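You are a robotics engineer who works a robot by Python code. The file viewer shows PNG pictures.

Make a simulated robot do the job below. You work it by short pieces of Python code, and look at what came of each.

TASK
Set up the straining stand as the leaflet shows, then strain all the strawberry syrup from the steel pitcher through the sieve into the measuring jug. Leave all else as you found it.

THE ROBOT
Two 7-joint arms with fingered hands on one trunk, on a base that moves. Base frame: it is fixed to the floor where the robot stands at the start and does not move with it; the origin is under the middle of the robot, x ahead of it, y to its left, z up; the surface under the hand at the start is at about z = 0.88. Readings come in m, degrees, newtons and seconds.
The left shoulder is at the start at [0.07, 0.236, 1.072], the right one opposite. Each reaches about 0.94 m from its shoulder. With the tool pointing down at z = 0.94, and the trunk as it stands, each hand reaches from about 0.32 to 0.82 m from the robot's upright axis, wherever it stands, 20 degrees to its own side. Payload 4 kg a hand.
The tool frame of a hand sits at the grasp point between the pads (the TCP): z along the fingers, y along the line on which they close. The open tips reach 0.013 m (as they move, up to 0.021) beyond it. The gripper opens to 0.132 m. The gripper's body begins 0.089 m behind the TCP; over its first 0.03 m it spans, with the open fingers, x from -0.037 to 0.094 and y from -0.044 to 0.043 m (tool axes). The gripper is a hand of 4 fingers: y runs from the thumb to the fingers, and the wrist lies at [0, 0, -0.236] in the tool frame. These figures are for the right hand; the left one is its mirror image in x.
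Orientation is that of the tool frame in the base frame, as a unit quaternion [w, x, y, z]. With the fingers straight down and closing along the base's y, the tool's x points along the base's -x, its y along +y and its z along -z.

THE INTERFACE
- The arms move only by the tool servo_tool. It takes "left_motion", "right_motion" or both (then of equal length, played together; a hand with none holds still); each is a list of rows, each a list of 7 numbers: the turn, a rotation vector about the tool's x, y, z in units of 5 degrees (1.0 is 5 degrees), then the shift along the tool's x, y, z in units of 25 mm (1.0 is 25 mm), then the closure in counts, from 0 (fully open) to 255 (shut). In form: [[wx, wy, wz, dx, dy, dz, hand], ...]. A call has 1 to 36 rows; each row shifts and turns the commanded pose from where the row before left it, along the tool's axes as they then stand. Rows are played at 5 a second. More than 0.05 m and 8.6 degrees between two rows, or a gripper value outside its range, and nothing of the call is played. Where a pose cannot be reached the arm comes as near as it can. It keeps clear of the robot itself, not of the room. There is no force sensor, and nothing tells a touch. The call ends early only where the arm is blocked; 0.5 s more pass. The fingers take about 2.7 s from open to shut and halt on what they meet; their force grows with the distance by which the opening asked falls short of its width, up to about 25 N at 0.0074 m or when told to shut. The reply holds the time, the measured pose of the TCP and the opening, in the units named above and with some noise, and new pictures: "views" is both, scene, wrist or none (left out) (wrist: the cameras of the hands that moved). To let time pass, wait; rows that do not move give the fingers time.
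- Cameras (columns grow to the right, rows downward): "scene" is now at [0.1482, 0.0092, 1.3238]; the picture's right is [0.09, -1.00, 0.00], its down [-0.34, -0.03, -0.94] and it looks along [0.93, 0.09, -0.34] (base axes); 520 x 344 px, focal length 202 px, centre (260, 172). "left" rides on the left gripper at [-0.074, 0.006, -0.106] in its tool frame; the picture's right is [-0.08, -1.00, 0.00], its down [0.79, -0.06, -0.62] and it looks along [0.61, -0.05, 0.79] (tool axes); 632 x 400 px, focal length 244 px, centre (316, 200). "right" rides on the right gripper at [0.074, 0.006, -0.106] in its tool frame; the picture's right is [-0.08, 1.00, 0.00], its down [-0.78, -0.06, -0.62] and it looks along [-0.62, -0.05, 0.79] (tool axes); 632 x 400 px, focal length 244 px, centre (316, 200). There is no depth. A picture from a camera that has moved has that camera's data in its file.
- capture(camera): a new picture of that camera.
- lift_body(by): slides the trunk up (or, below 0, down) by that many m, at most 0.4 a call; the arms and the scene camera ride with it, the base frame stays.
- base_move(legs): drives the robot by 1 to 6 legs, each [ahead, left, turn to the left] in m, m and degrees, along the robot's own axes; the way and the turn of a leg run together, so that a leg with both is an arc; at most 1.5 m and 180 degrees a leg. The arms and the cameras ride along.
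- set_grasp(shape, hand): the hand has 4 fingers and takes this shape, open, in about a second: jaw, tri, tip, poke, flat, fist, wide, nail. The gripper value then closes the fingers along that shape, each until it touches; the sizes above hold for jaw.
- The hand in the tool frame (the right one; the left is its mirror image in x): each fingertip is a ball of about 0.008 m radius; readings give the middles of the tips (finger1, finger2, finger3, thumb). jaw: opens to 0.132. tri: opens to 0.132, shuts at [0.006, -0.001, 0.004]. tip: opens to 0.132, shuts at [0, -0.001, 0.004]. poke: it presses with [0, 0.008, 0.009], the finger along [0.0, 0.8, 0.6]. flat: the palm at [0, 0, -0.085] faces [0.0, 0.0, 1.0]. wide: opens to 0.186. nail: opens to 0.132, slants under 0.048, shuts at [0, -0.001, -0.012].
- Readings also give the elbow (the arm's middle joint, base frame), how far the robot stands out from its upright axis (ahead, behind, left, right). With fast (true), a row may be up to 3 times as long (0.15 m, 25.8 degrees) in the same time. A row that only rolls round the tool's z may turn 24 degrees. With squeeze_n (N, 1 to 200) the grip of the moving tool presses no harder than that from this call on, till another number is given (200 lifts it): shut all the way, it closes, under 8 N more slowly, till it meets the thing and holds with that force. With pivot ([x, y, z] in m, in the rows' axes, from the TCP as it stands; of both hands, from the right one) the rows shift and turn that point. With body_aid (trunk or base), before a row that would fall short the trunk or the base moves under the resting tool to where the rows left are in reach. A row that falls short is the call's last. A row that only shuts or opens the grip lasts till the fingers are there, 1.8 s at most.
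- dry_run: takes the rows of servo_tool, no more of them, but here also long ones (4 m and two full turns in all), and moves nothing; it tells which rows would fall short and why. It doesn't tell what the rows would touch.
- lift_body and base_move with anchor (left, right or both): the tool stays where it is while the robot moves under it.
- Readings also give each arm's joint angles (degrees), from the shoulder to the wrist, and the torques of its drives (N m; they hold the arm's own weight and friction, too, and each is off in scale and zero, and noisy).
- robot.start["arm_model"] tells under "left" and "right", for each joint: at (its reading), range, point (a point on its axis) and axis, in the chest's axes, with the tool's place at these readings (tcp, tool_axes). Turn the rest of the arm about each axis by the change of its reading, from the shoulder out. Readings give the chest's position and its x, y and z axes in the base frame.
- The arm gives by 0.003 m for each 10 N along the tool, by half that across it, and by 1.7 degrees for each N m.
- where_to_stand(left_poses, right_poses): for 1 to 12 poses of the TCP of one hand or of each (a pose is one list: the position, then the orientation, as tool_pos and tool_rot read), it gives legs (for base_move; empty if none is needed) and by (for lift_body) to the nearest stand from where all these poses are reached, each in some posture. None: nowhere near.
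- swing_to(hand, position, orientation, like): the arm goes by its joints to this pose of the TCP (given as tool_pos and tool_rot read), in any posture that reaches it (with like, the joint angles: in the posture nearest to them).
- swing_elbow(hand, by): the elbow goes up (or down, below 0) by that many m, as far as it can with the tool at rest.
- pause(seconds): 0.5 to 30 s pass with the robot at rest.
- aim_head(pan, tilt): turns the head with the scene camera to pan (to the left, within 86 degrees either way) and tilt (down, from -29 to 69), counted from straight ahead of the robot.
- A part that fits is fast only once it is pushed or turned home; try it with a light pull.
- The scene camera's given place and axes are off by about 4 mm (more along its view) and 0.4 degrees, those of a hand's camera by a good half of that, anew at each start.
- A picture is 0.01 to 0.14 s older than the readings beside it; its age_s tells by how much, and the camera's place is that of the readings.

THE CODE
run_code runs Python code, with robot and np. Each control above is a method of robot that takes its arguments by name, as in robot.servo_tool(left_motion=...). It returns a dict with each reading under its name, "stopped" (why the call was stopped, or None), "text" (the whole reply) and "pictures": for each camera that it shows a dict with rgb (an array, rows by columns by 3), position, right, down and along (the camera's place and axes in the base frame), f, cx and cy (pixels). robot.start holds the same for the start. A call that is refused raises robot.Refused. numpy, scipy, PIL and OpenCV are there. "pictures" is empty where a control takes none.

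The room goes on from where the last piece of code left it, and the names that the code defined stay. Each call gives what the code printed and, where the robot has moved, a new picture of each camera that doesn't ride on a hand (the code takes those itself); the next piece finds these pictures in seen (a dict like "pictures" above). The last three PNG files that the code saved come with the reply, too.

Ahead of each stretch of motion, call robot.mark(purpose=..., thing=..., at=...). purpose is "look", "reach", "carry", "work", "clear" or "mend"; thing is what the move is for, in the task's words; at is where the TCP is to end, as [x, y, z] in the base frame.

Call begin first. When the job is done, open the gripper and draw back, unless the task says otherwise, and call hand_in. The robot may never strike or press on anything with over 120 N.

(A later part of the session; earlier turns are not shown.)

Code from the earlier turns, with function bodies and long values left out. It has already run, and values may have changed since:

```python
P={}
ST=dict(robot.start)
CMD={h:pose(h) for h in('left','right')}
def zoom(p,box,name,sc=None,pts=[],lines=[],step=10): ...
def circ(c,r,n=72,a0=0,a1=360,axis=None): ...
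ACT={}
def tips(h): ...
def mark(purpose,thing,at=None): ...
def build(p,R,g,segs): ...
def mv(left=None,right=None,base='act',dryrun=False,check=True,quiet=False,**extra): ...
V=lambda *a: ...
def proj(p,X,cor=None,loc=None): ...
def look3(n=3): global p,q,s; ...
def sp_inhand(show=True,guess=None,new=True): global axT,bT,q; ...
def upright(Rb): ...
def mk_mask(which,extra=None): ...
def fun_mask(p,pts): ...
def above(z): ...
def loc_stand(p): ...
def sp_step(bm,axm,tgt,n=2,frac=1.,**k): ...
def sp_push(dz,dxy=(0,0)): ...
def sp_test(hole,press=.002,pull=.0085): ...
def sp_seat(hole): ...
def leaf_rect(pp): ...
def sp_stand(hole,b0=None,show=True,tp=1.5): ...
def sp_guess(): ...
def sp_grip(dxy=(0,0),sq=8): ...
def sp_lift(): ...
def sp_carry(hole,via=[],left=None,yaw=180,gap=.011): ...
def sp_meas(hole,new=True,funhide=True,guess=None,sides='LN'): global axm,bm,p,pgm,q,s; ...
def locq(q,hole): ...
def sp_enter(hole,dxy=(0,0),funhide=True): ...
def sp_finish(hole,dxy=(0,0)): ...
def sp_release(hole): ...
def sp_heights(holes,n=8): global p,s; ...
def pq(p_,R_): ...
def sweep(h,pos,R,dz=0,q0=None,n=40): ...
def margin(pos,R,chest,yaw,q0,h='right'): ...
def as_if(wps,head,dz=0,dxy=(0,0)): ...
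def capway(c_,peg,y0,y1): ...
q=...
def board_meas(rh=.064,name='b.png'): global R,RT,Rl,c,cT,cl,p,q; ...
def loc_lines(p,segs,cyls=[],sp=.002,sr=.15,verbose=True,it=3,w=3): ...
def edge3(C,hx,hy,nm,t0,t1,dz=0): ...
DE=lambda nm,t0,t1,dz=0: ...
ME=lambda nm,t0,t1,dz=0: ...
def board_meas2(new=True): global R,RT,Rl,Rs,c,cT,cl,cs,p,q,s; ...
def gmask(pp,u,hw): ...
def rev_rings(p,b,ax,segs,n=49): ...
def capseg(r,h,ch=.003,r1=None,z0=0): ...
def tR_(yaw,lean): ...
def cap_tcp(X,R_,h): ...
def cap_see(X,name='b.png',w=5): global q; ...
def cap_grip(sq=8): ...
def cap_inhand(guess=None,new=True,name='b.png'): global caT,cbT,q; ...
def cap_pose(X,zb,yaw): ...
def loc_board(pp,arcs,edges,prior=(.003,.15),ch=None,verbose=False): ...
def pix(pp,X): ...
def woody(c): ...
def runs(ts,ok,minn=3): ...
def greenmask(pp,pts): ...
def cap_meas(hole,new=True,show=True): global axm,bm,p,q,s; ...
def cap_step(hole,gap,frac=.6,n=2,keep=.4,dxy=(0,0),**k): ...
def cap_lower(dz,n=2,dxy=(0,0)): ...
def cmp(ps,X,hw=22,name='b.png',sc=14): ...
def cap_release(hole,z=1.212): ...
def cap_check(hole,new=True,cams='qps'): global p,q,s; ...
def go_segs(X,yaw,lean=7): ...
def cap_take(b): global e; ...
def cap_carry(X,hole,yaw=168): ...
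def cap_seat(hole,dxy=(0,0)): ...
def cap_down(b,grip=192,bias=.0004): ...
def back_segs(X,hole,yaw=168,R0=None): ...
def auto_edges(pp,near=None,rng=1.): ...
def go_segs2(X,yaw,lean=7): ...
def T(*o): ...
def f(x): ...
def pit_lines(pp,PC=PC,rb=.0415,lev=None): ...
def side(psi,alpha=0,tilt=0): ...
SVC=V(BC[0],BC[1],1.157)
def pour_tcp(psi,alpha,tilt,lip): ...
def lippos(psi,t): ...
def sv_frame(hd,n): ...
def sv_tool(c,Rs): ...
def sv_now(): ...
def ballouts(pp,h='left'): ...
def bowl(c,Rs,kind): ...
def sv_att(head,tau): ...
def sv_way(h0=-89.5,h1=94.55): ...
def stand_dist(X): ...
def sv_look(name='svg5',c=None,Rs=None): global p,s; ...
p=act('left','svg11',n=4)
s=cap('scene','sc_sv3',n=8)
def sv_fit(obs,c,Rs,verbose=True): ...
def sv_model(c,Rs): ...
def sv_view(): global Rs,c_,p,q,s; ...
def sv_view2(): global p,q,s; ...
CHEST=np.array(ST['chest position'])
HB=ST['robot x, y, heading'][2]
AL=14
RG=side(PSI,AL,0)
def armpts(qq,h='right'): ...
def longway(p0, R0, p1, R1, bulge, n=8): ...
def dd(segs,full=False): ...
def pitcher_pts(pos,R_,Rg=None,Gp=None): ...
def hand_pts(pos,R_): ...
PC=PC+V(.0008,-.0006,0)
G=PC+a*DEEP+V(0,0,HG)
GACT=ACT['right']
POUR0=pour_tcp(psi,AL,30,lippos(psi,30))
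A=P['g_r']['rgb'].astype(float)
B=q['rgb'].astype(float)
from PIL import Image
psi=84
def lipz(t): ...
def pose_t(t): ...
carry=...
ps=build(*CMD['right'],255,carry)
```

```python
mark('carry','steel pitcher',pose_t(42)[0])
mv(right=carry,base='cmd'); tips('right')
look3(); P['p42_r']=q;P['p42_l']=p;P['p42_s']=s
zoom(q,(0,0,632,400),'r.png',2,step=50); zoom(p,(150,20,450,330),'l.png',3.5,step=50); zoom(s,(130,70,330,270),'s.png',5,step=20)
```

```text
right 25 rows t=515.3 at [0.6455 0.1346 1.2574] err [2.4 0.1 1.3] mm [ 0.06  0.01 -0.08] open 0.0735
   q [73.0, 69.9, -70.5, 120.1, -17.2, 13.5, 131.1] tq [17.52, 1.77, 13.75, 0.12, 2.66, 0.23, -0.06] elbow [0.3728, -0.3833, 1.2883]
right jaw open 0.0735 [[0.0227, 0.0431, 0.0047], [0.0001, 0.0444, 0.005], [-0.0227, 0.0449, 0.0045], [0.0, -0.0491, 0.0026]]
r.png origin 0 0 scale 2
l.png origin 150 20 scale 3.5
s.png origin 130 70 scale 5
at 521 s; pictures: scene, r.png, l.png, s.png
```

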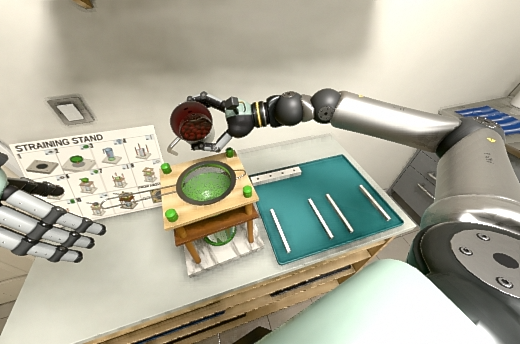

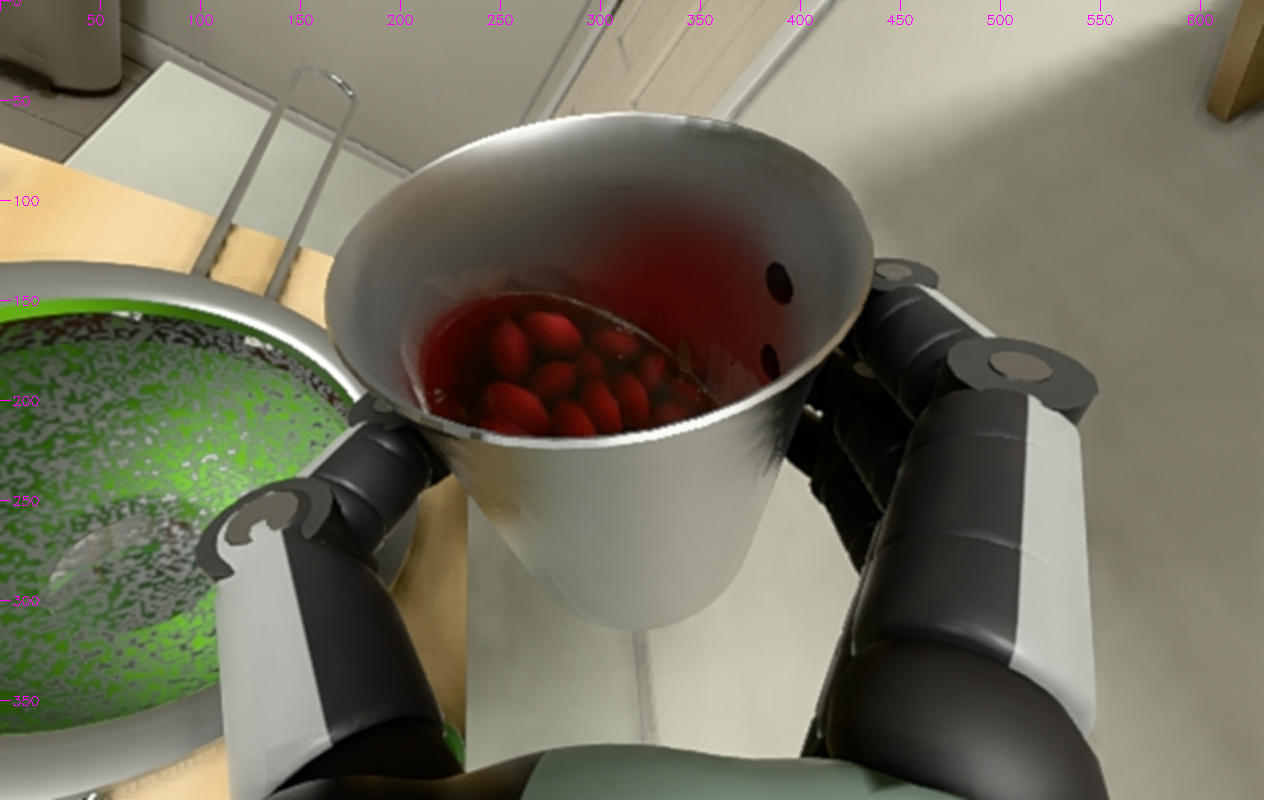

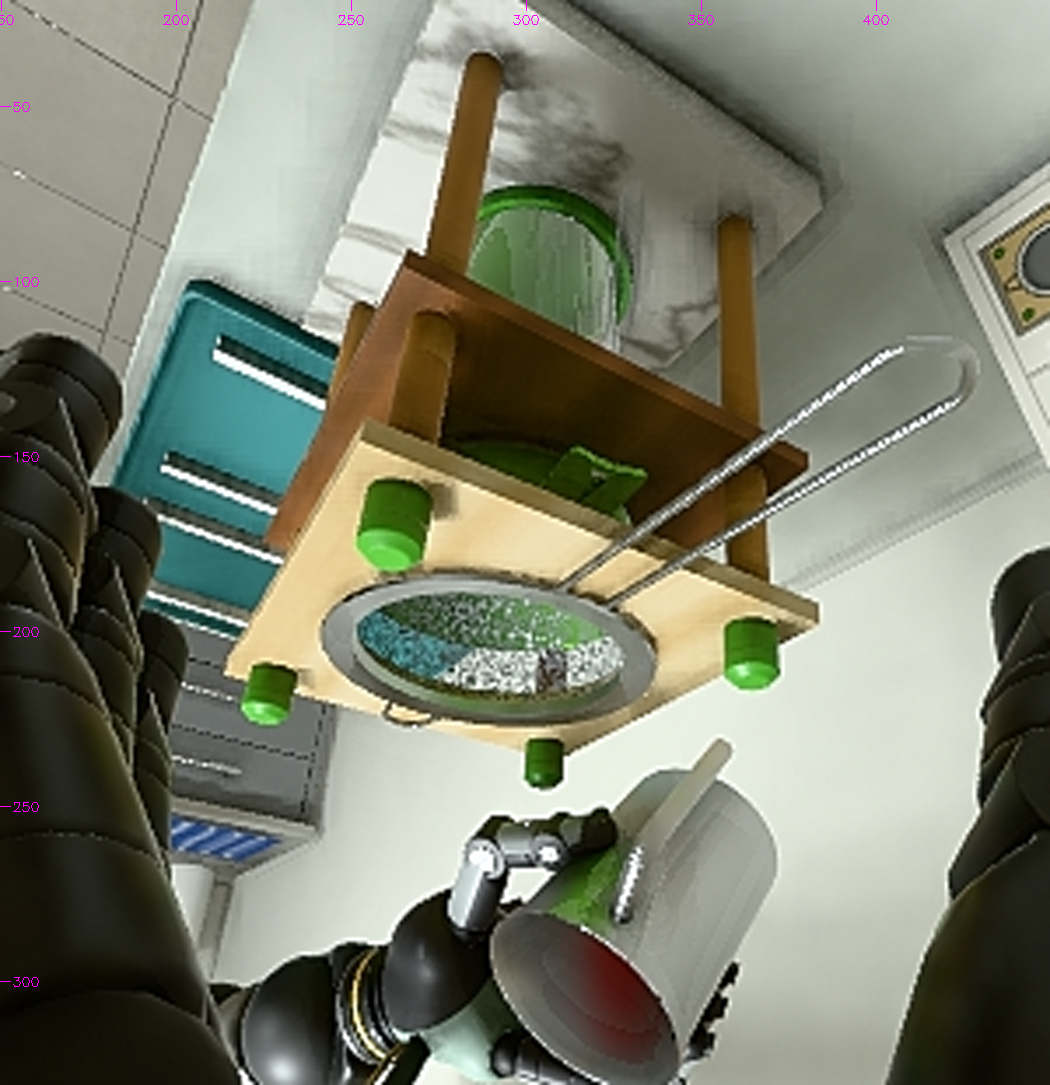

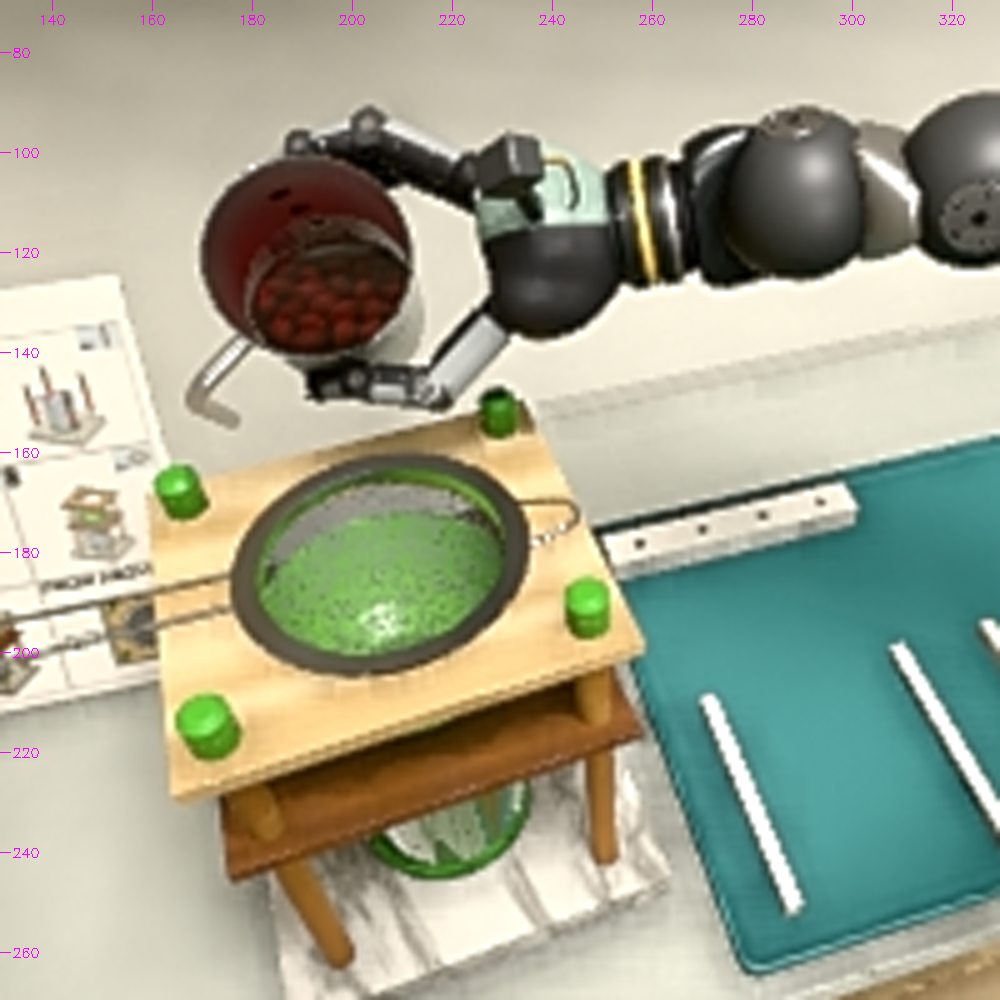

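```python
pos,R_=ACT['right']
Gp,Rg=GACT
PCH=PC+V(.0004,.0016,0)   # where the pitcher sat when gripped
def held(X,pos,R_): return (np.array(X)-Gp)@Rg@R_.T+pos
def ov(pp,pos,R_):
    L=[proj(pp,held(circ(PCH+[0,0,z],r,73),pos,R_)) for z,r in((0,.040),(.114,.0446))]
    L+=[proj(pp,held([PCH+[0,.042,.097],PCH+[0,.083,.097],PCH+[0,.083,.026]],pos,R_))]
    L+=[proj(pp,circ(SVC,.061,73))]
    rim=held(circ(PCH+[0,0,.114],.0446,361),pos,R_); lip=rim[rim[:,2].argmin()]
    L+=[proj(pp,np.array([lip,[lip[0],lip[1],1.157],[lip[0],lip[1],1.115]]))]
    L+=[proj(pp,np.array([[0,y,z] for y,z in((-.06,.008),(-.068,-.02),(-.072,-.05),(-.06,-.09),(-.046,-.12))])@R_.T+pos)]
    return L,lip
L,lip=ov(p,pos,R_); print(lip,lip-SVC)
zoom(p,(220,160,400,340),'l.png',6,lines=L,step=10); zoom(s,(150,80,270,220),'s.png',8,lines=ov(s,pos,R_)[0],step=10); zoom(q,(0,0,632,400),'r.png',2,lines=ov(q,pos,R_)[0],step=50)
```

```text
[0.579  0.1355 1.2644] [ 0.0283 -0.0007  0.1074]
l.png origin 220 160 scale 6
s.png origin 150 80 scale 8
r.png origin 0 0 scale 2
at 521 s; pictures: l.png, s.png, r.png
```

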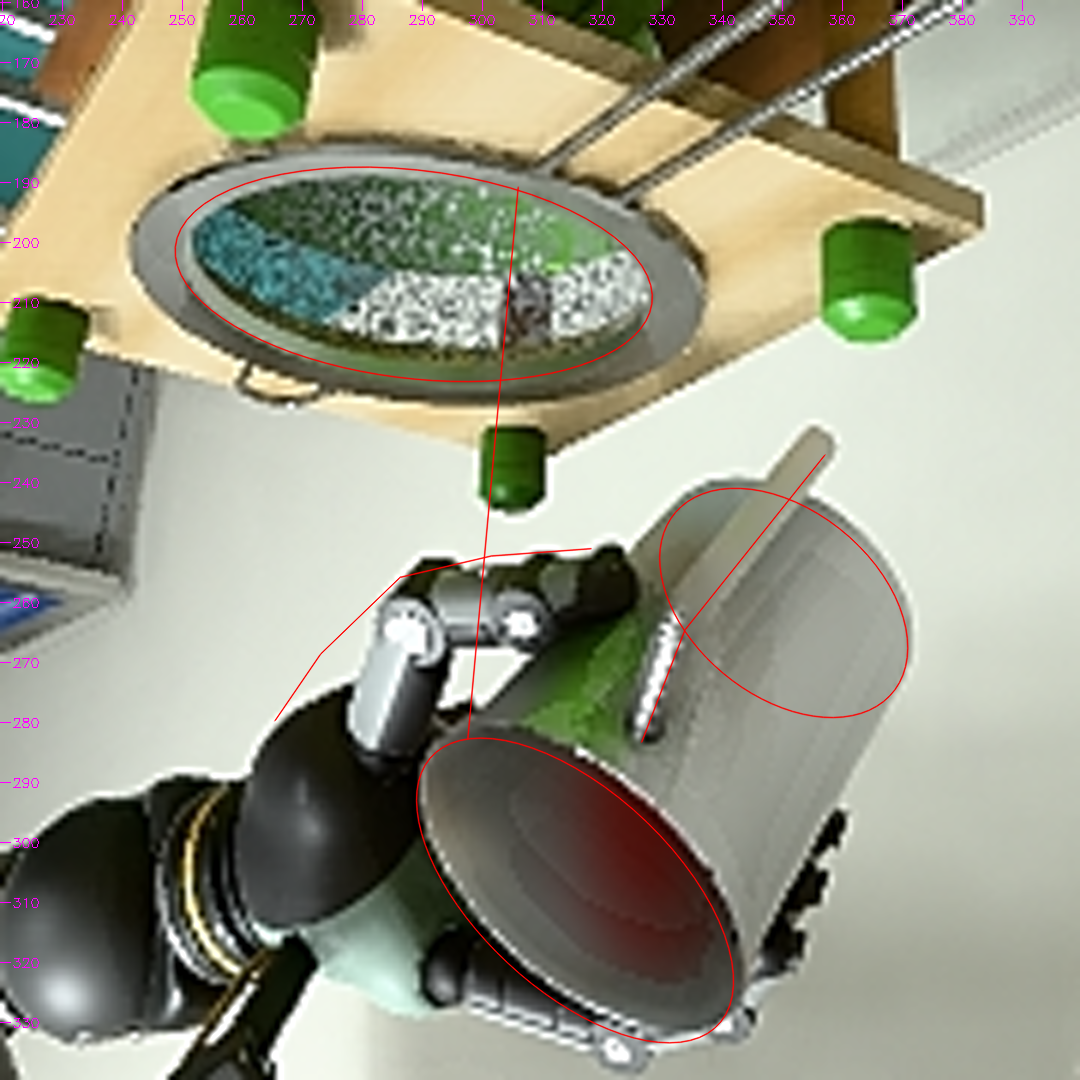

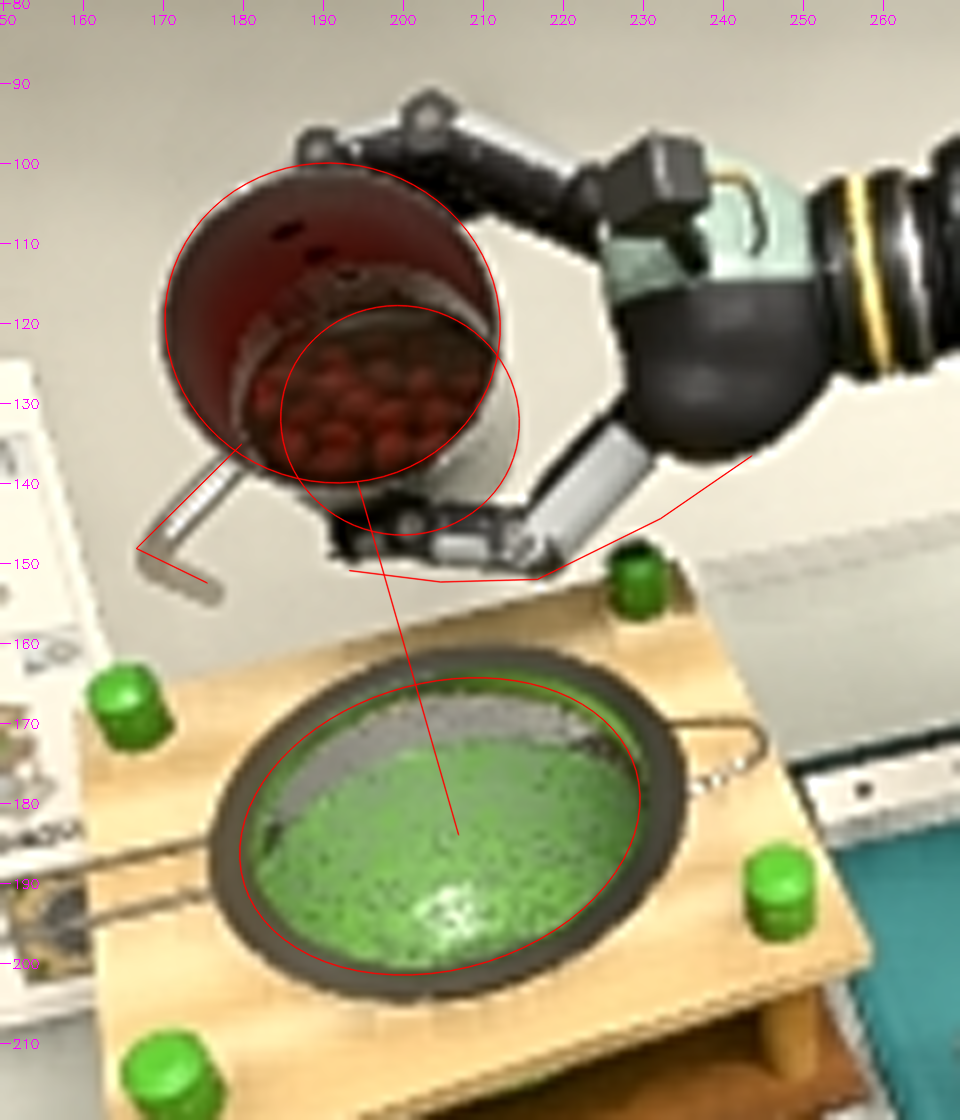

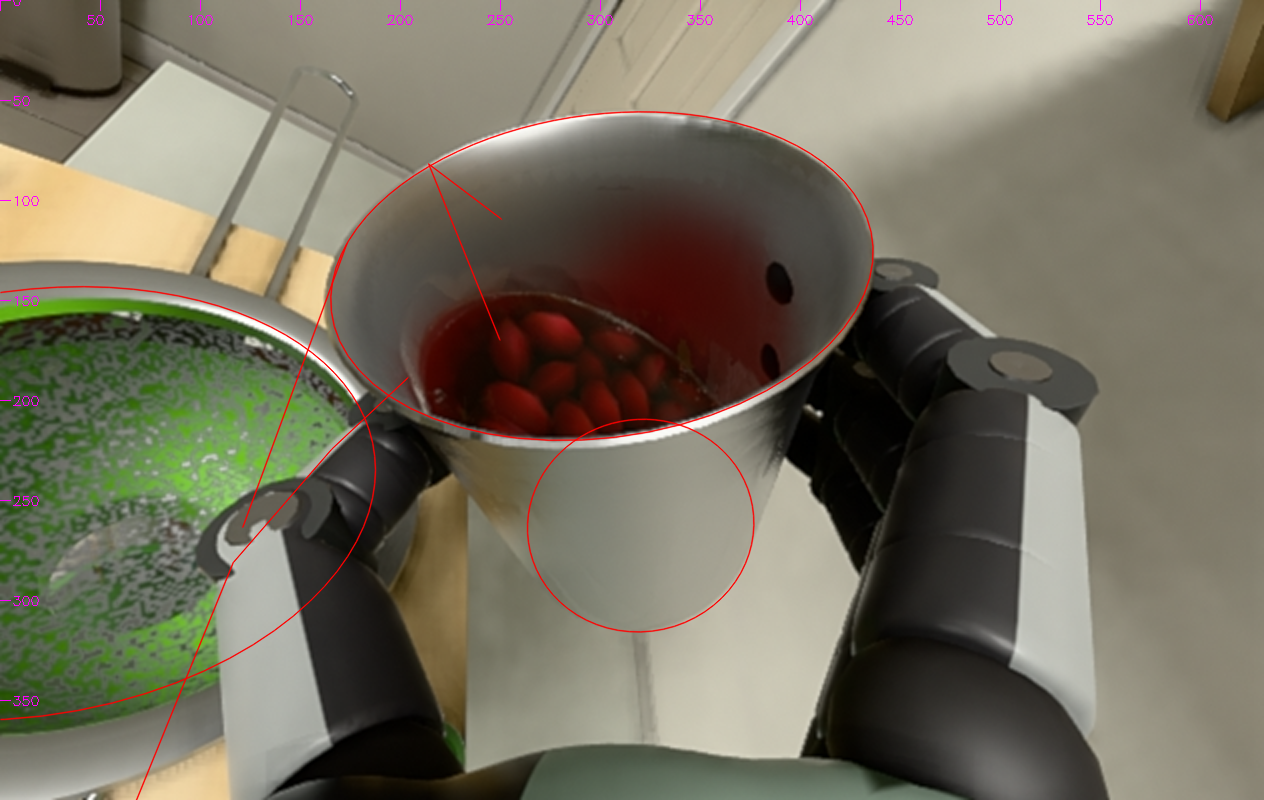

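```python
def lipz(t): return float(np.interp(t,[0,30,42,55,66,75,90,105,125],[1.305,1.285,1.2634,1.234,1.219,1.209,1.199,1.199,1.212]))
def lippos(psi,t):
    d=V(-np.sin(np.radians(psi)),np.cos(np.radians(psi)),0); x=SVC-d*float(np.interp(t,[0,42,55,90,125],[.04,.0255,.016,.016,.006])); x[2]=lipz(t); return x
for t in(50,55,60,66,75,82,90,105,115,125):
    pos,R_=pose_t(t); print(t,pos.round(3),[int(stand_dist(X).min()*1000) for X in list(pitcher_pts(pos,R_))+hand_pts(pos,R_)])
def tiltrows(ts): return [([pose_t(t)],dict(n=1)) for t in ts]
def pourlook(n=1):
    look3(n); 
    zoom(q,(0,0,632,400),'r.png',2,step=50); zoom(p,(200,40,400,340),'l.png',3.5,step=50); zoom(s,(140,80,290,270),'s.png',5.5,step=20)
mark('work','strawberry syrup',pose_t(120)[0])
ts=[43.5,46,48.5,51,53,54.5]+list(np.arange(55.5,63.1,.75))
mv(right=tiltrows(ts),base='cmd'); TT=ts[-1]
pourlook()
```

```text
50 [0.638 0.135 1.247] [23, 22, 34, 103, 23, 121]
55 [0.634 0.136 1.242] [22, 16, 26, 99, 19, 107]
60 [0.633 0.136 1.241] [26, 15, 22, 101, 16, 98]
66 [0.631 0.136 1.239] [32, 17, 18, 102, 13, 86]
75 [0.627 0.136 1.239] [37, 19, 14, 105, 13, 71]
82 [0.623 0.137 1.242] [42, 21, 15, 110, 15, 60]
90 [0.617 0.137 1.244] [44, 22, 16, 115, 19, 44]
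105 [0.6   0.139 1.255] [44, 30, 23, 115, 34, 24]
115 [0.587 0.14  1.267] [50, 39, 33, 111, 36, 17]
125 [0.573 0.142 1.277] [57, 46, 47, 107, 39, 10]
right 17 rows t=525.1 at [0.6328 0.1342 1.2405] err [ 1.  -1.5  0.4] mm [-0.04  0.2  -0.2 ] open 0.0734
   q [67.8, 72.1, -72.4, 124.4, -8.4, 8.2, 107.6] tq [17.05, 2.36, 13.32, 2.18, 2.48, 0.27, 0.05] elbow [0.3593, -0.391, 1.28]
r.png origin 0 0 scale 2
l.png origin 200 40 scale 3.5
s.png origin 140 80 scale 5.5
at 528 s; pictures: scene, r.png, l.png, s.png
```

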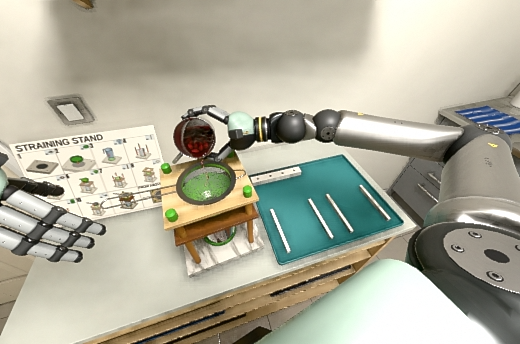

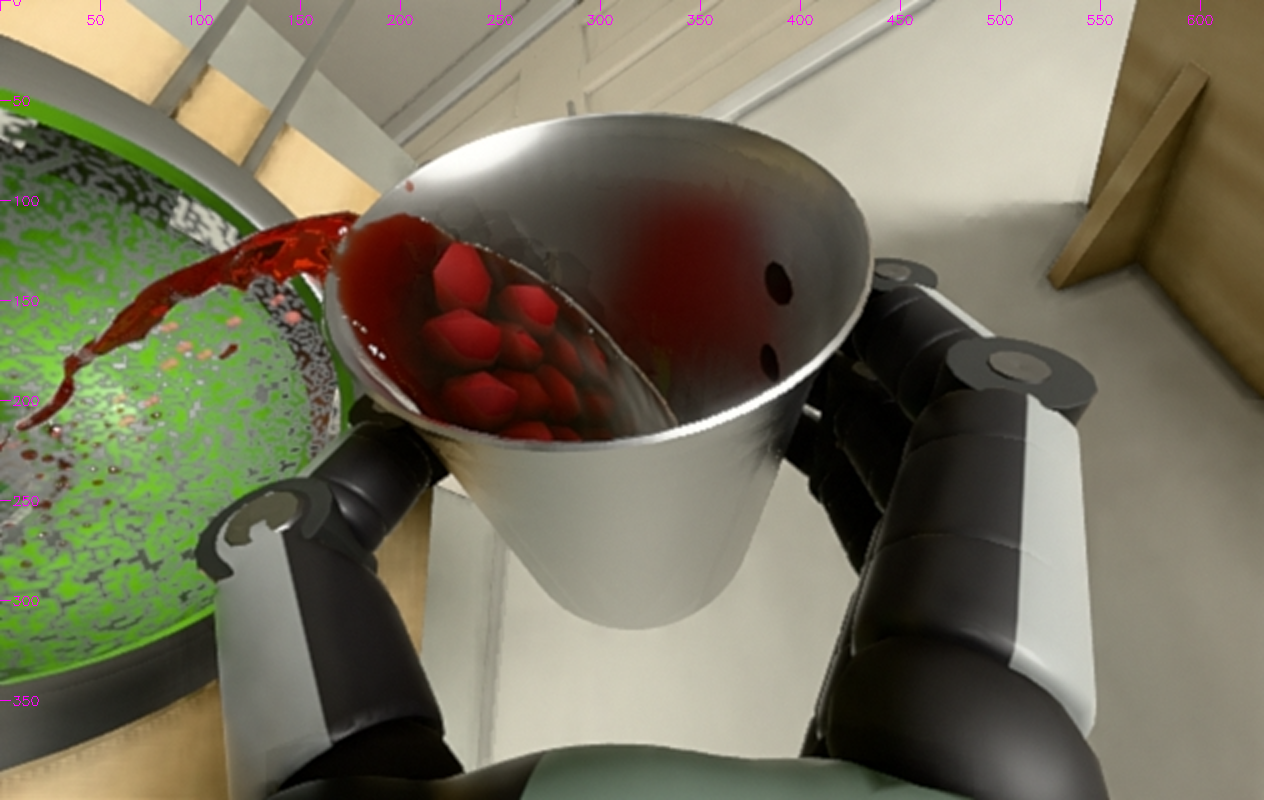

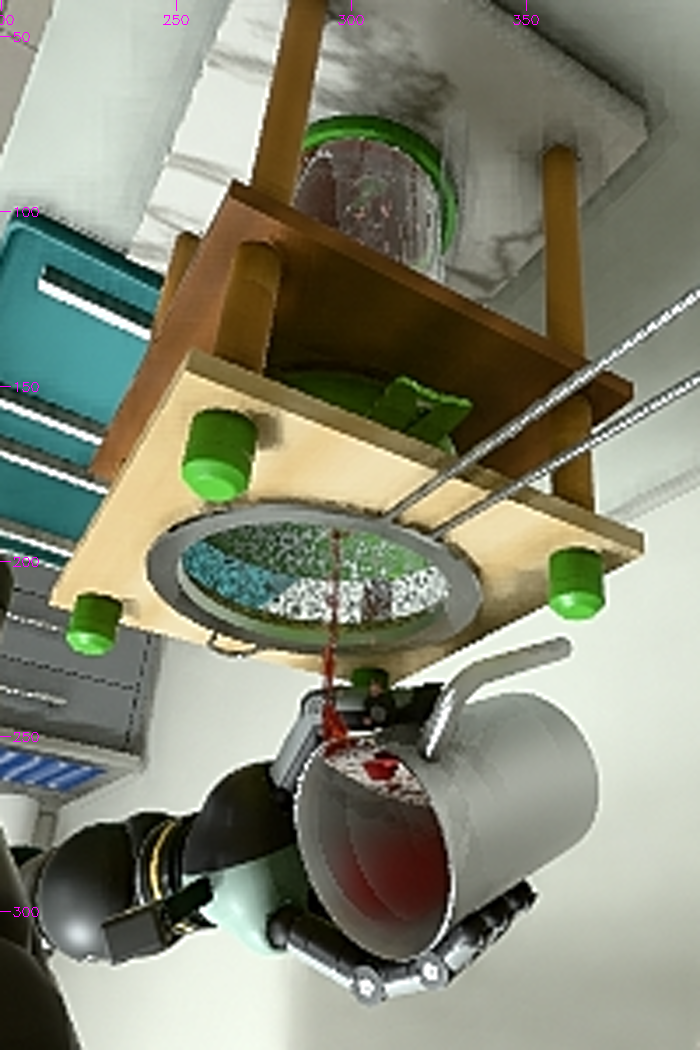

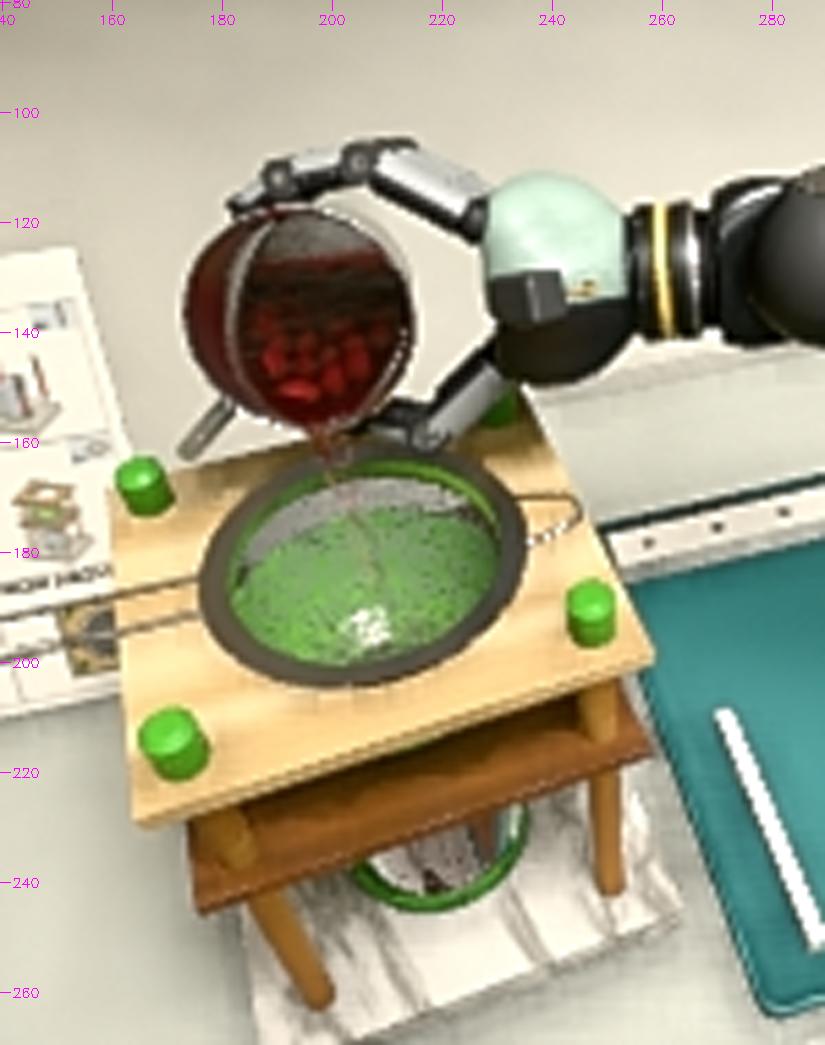

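```python
ts=list(np.arange(TT+.6,76.1,.6))
mv(right=tiltrows(ts),base='cmd'); TT=ts[-1]
pourlook()
```

```text
right 21 rows t=535.7 at [0.6284 0.136  1.2398] err [ 1.9 -0.2  0.4] mm [-0.17 -0.13 -0.14] open 0.0734
   q [65.2, 72.5, -73.1, 125.9, -3.4, 6.6, 93.3] tq [15.93, 2.53, 12.3, 2.25, 2.23, 0.26, -0.03] elbow [0.357, -0.3911, 1.2765]
r.png origin 0 0 scale 2
l.png origin 200 40 scale 3.5
s.png origin 140 80 scale 5.5
at 539 s; pictures: scene, r.png, l.png, s.png
```

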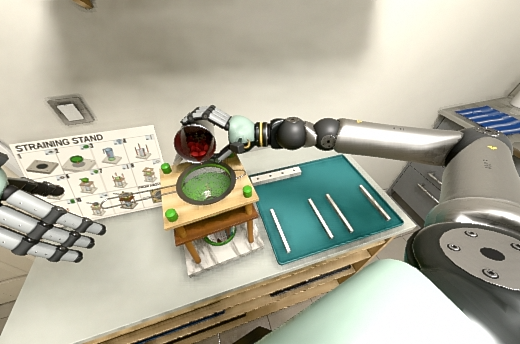

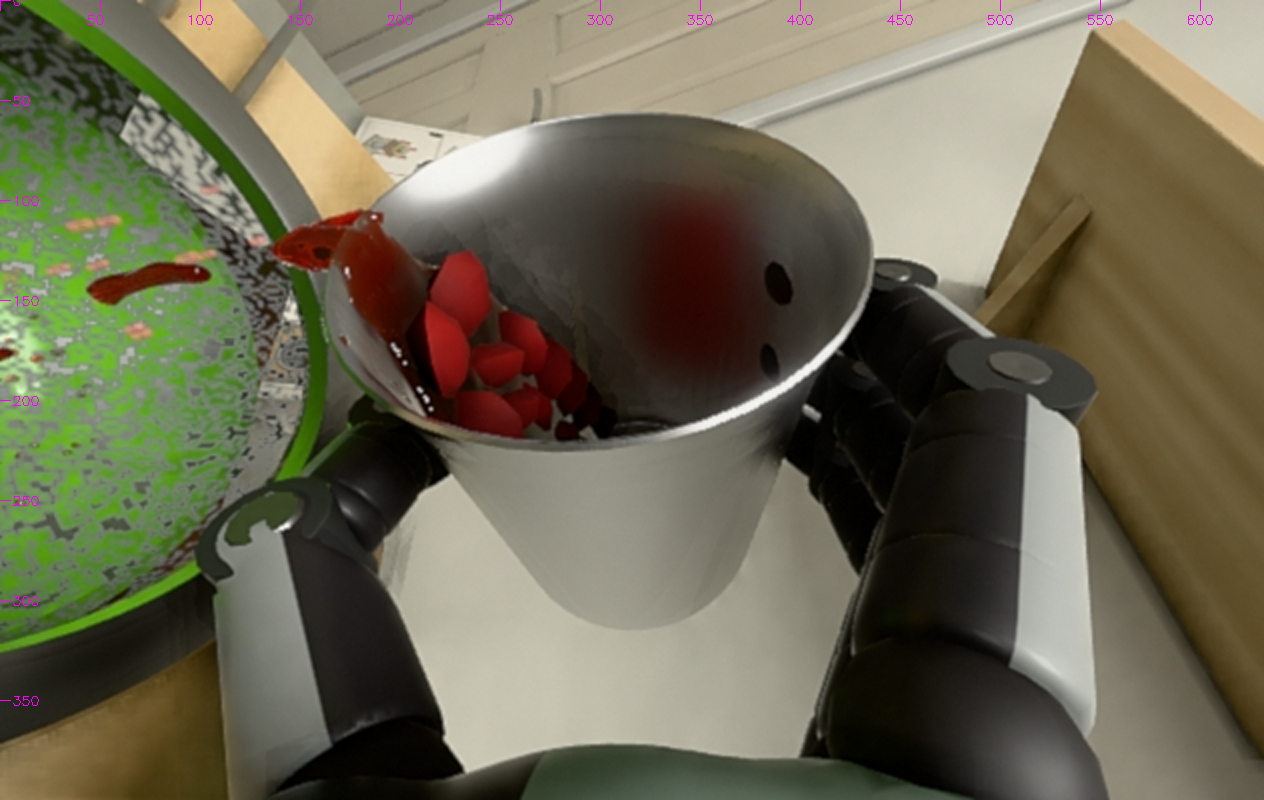

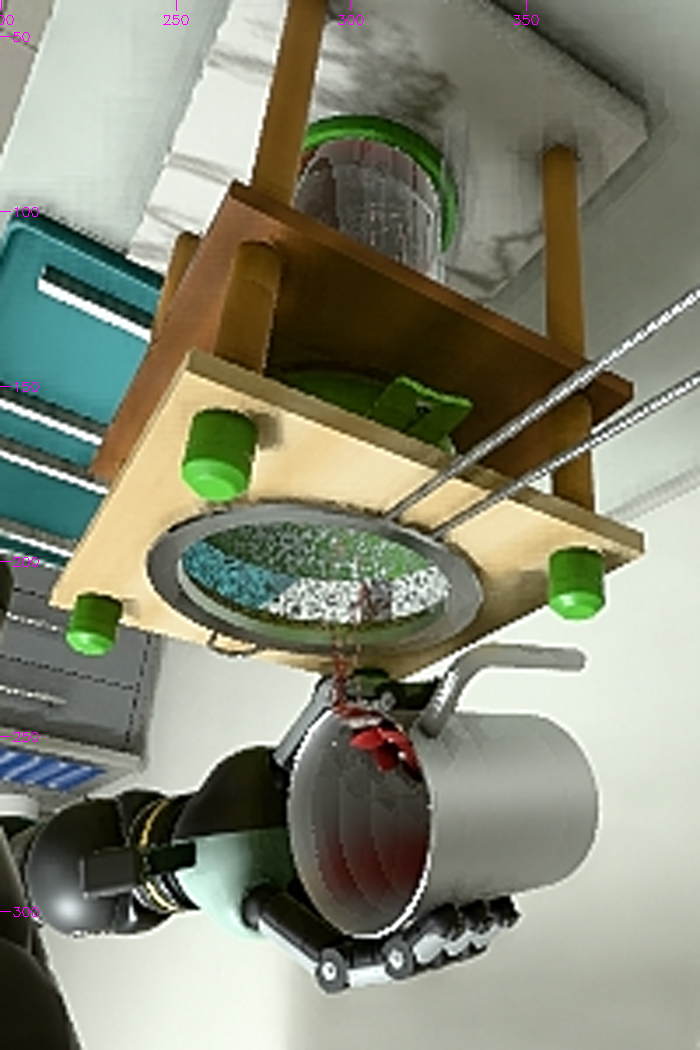

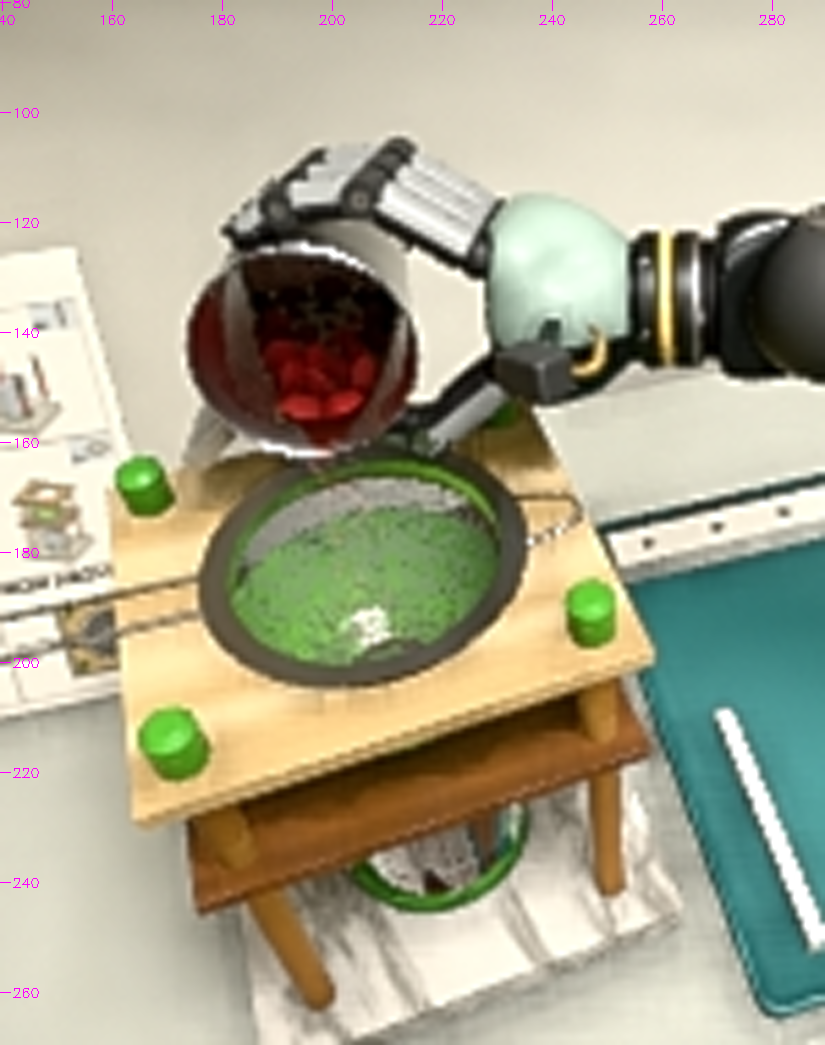

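```python
ts=list(np.arange(TT+.7,92.1,.7))
mv(right=tiltrows(ts),base='cmd'); TT=ts[-1]
pourlook()
```

```text
right 23 rows t=546.8 at [0.617  0.1373 1.2454] err [ 1.7 -0.1  0.3] mm [-0.07 -0.08 -0.07] open 0.0734
   q [62.3, 73.3, -73.8, 127.9, 2.6, 5.9, 75.6] tq [15.42, 3.56, 11.81, 2.82, 2.1, 0.33, -0.03] elbow [0.3503, -0.3903, 1.2697]
r.png origin 0 0 scale 2
l.png origin 200 40 scale 3.5
s.png origin 140 80 scale 5.5
at 550 s; pictures: scene, r.png, l.png, s.png
```

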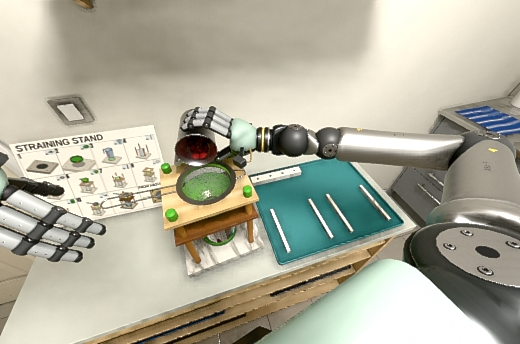

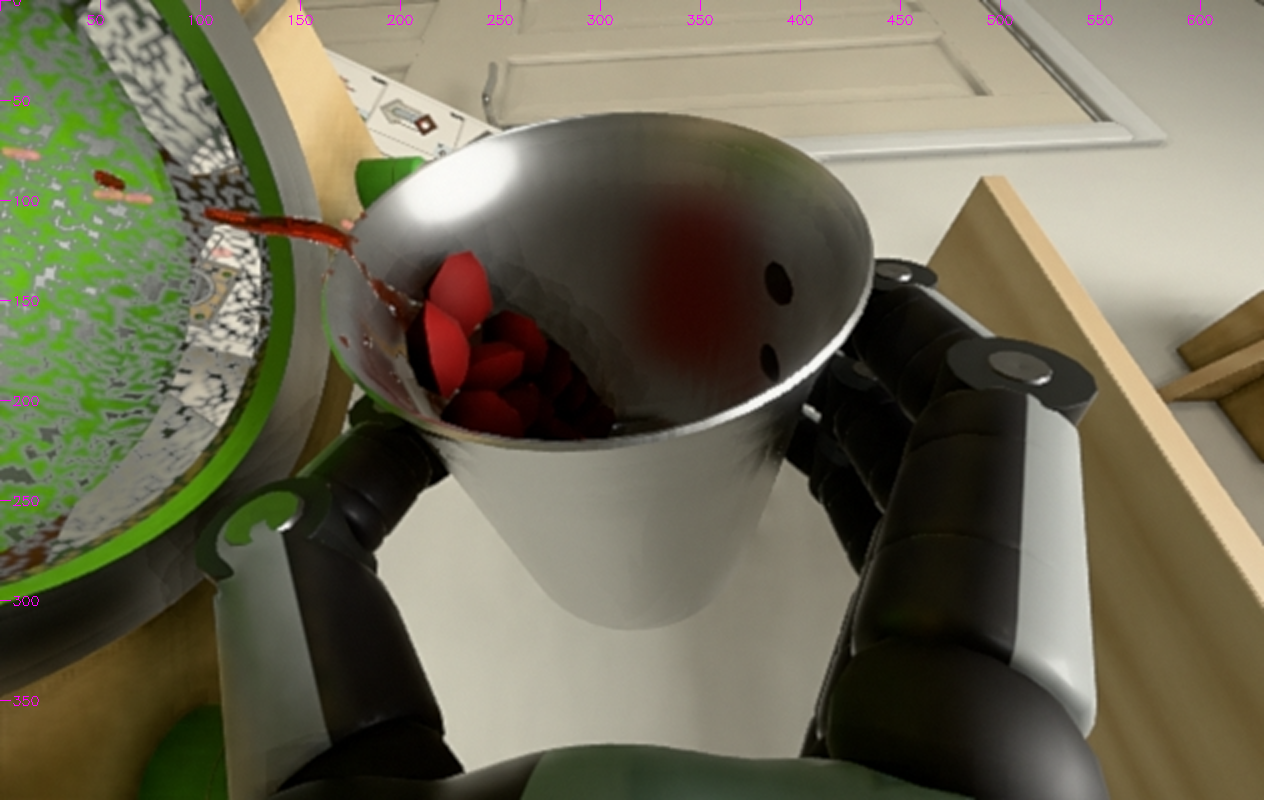

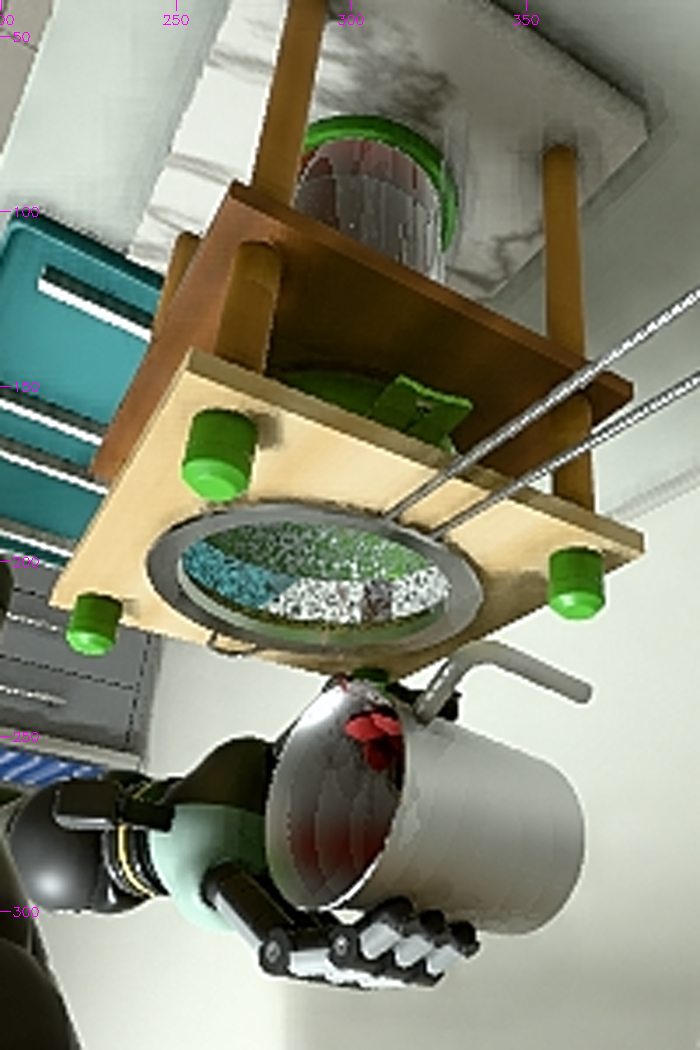

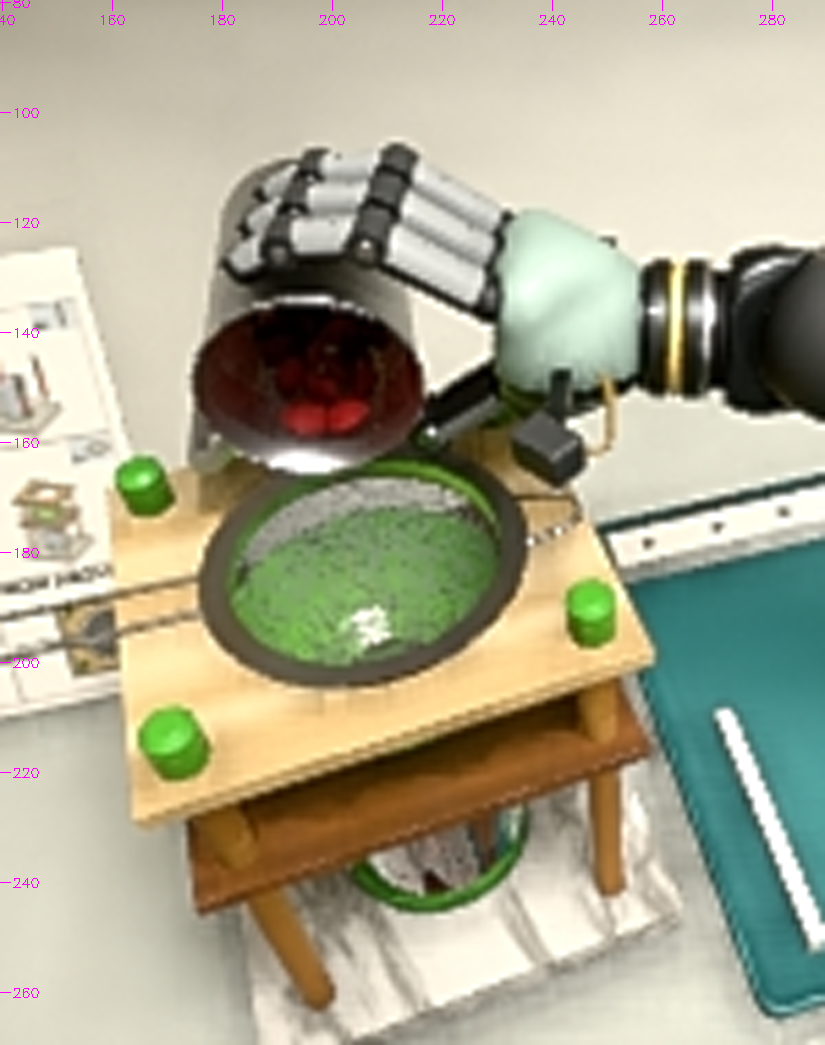

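```python
def pose_x(psi_,t,off,z):
    d=V(-np.sin(np.radians(psi_)),np.cos(np.radians(psi_)),0); x=SVC-d*off; x[2]=z
    return pour_tcp(psi_,AL,t,x)
def clr(pos,R_): return [int(stand_dist(X).min()*1000) for X in list(pitcher_pts(pos,R_))+hand_pts(pos,R_)]
for ps_ in(84,92):
  for t,z in((100,1.195),(110,1.195),(120,1.197),(130,1.20),(140,1.205),(150,1.21)):
    pos,R_=pose_x(ps_,t,.02,z); print(ps_,t,z,pos.round(3),clr(pos,R_),'cam',(pos+R_@V(.074,.006,-.106)).round(3),round(margin(pos,R_,CHEST,HB,np.array(ST['right_joint angles']))[0]))
pos,R_=ACT['right']; ca=hand_pts(pos,R_)[3]
zoom(s,(210,130,280,190),'s.png',12,pts=proj(s,ca),step=10); zoom(p,(190,230,290,310),'l.png',9,pts=proj(p,ca),step=10)
```

```text
84 100 1.195 [0.613 0.138 1.248] [40, 27, 17, 118, 26, 27] cam [0.507 0.063 1.237] 16
84 110 1.195 [0.603 0.139 1.254] [40, 28, 19, 108, 28, 13] cam [0.501 0.064 1.226] 15
84 120 1.197 [0.592 0.14  1.261] [42, 30, 26, 99, 27, 1] cam [0.496 0.064 1.217] 14
84 130 1.2 [0.581 0.141 1.266] [45, 33, 37, 90, 26, 0] cam [0.494 0.065 1.208] 13
84 140 1.205 [0.569 0.142 1.272] [50, 38, 44, 83, 28, 1] cam [0.494 0.065 1.201] 13
84 150 1.21 [0.558 0.143 1.276] [55, 45, 52, 74, 31, 2] cam [0.495 0.065 1.194] 12
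92 100 1.195 [0.612 0.146 1.248] [40, 17, 9, 120, 25, 27] cam [0.518 0.058 1.237] 22
92 110 1.195 [0.602 0.146 1.254] [40, 25, 16, 111, 29, 13] cam [0.511 0.058 1.226] 21
92 120 1.197 [0.591 0.146 1.261] [42, 32, 25, 101, 27, 2] cam [0.507 0.058 1.217] 20
92 130 1.2 [0.58  0.145 1.266] [45, 35, 33, 91, 27, 6] cam [0.504 0.058 1.208] 19
92 140 1.205 [0.568 0.145 1.272] [50, 40, 38, 82, 29, 8] cam [0.504 0.058 1.201] 18
92 150 1.21 [0.557 0.144 1.276] [55, 46, 45, 72, 31, 2] cam [0.506 0.058 1.194] 18
s.png origin 210 130 scale 12
l.png origin 190 230 scale 9
at 550 s; pictures: s.png, l.png
```

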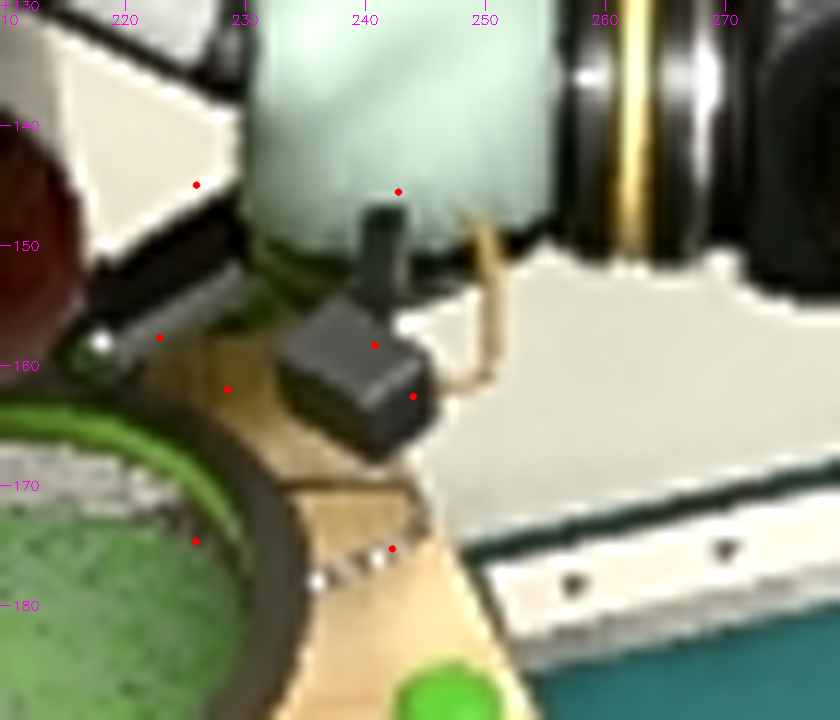

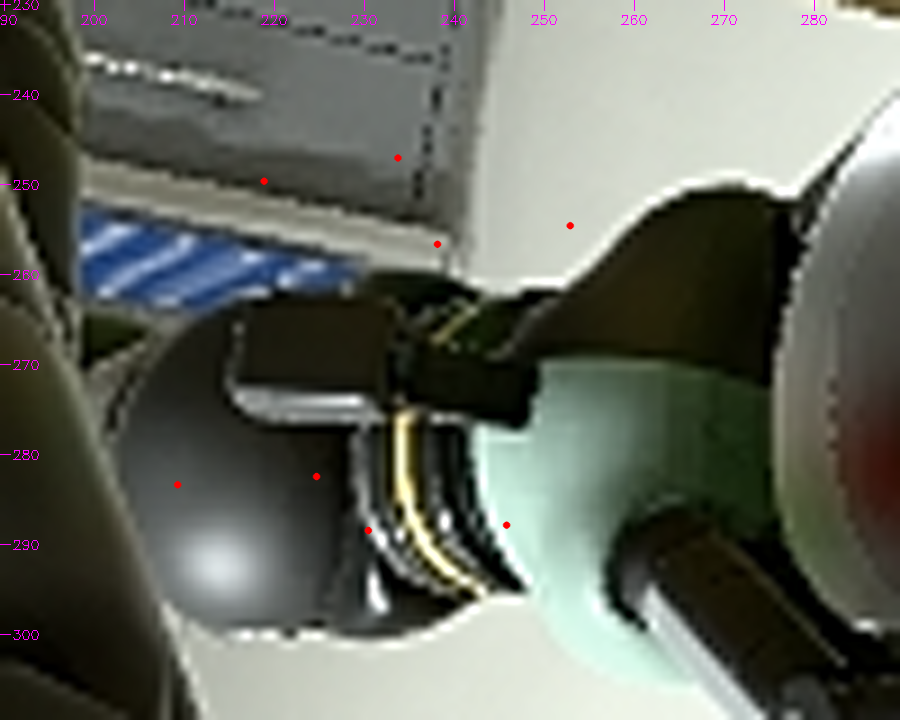

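```python
def lipz(t): return float(np.interp(t,[0,30,42,55,66,75,90,110,120,130,140],[1.305,1.285,1.2634,1.234,1.219,1.209,1.199,1.197,1.202,1.208,1.215]))
def lippos(psi,t):
    d=V(-np.sin(np.radians(psi)),np.cos(np.radians(psi)),0); x=SVC-d*float(np.interp(t,[0,42,55,92,110,140],[.04,.0255,.016,.0155,.019,.017])); x[2]=lipz(t); return x
ts=list(np.arange(TT+.8,115.5,.8))
mv(right=tiltrows(ts),base='cmd'); TT=ts[-1]
pourlook()
```

```text
right 29 rows t=559.8 at [0.5989 0.1387 1.2609] err [ 2.4 -0.7 -0. ] mm [-0.01  0.2  -0.32] open 0.0734
   q [61.0, 73.9, -76.3, 130.0, 10.3, 7.2, 51.2] tq [13.59, 3.62, 11.03, 3.24, 2.08, 0.5, 0.09] elbow [0.3427, -0.3958, 1.2706]
r.png origin 0 0 scale 2
l.png origin 200 40 scale 3.5
s.png origin 140 80 scale 5.5
at 560 s; pictures: scene, r.png, l.png, s.png
```

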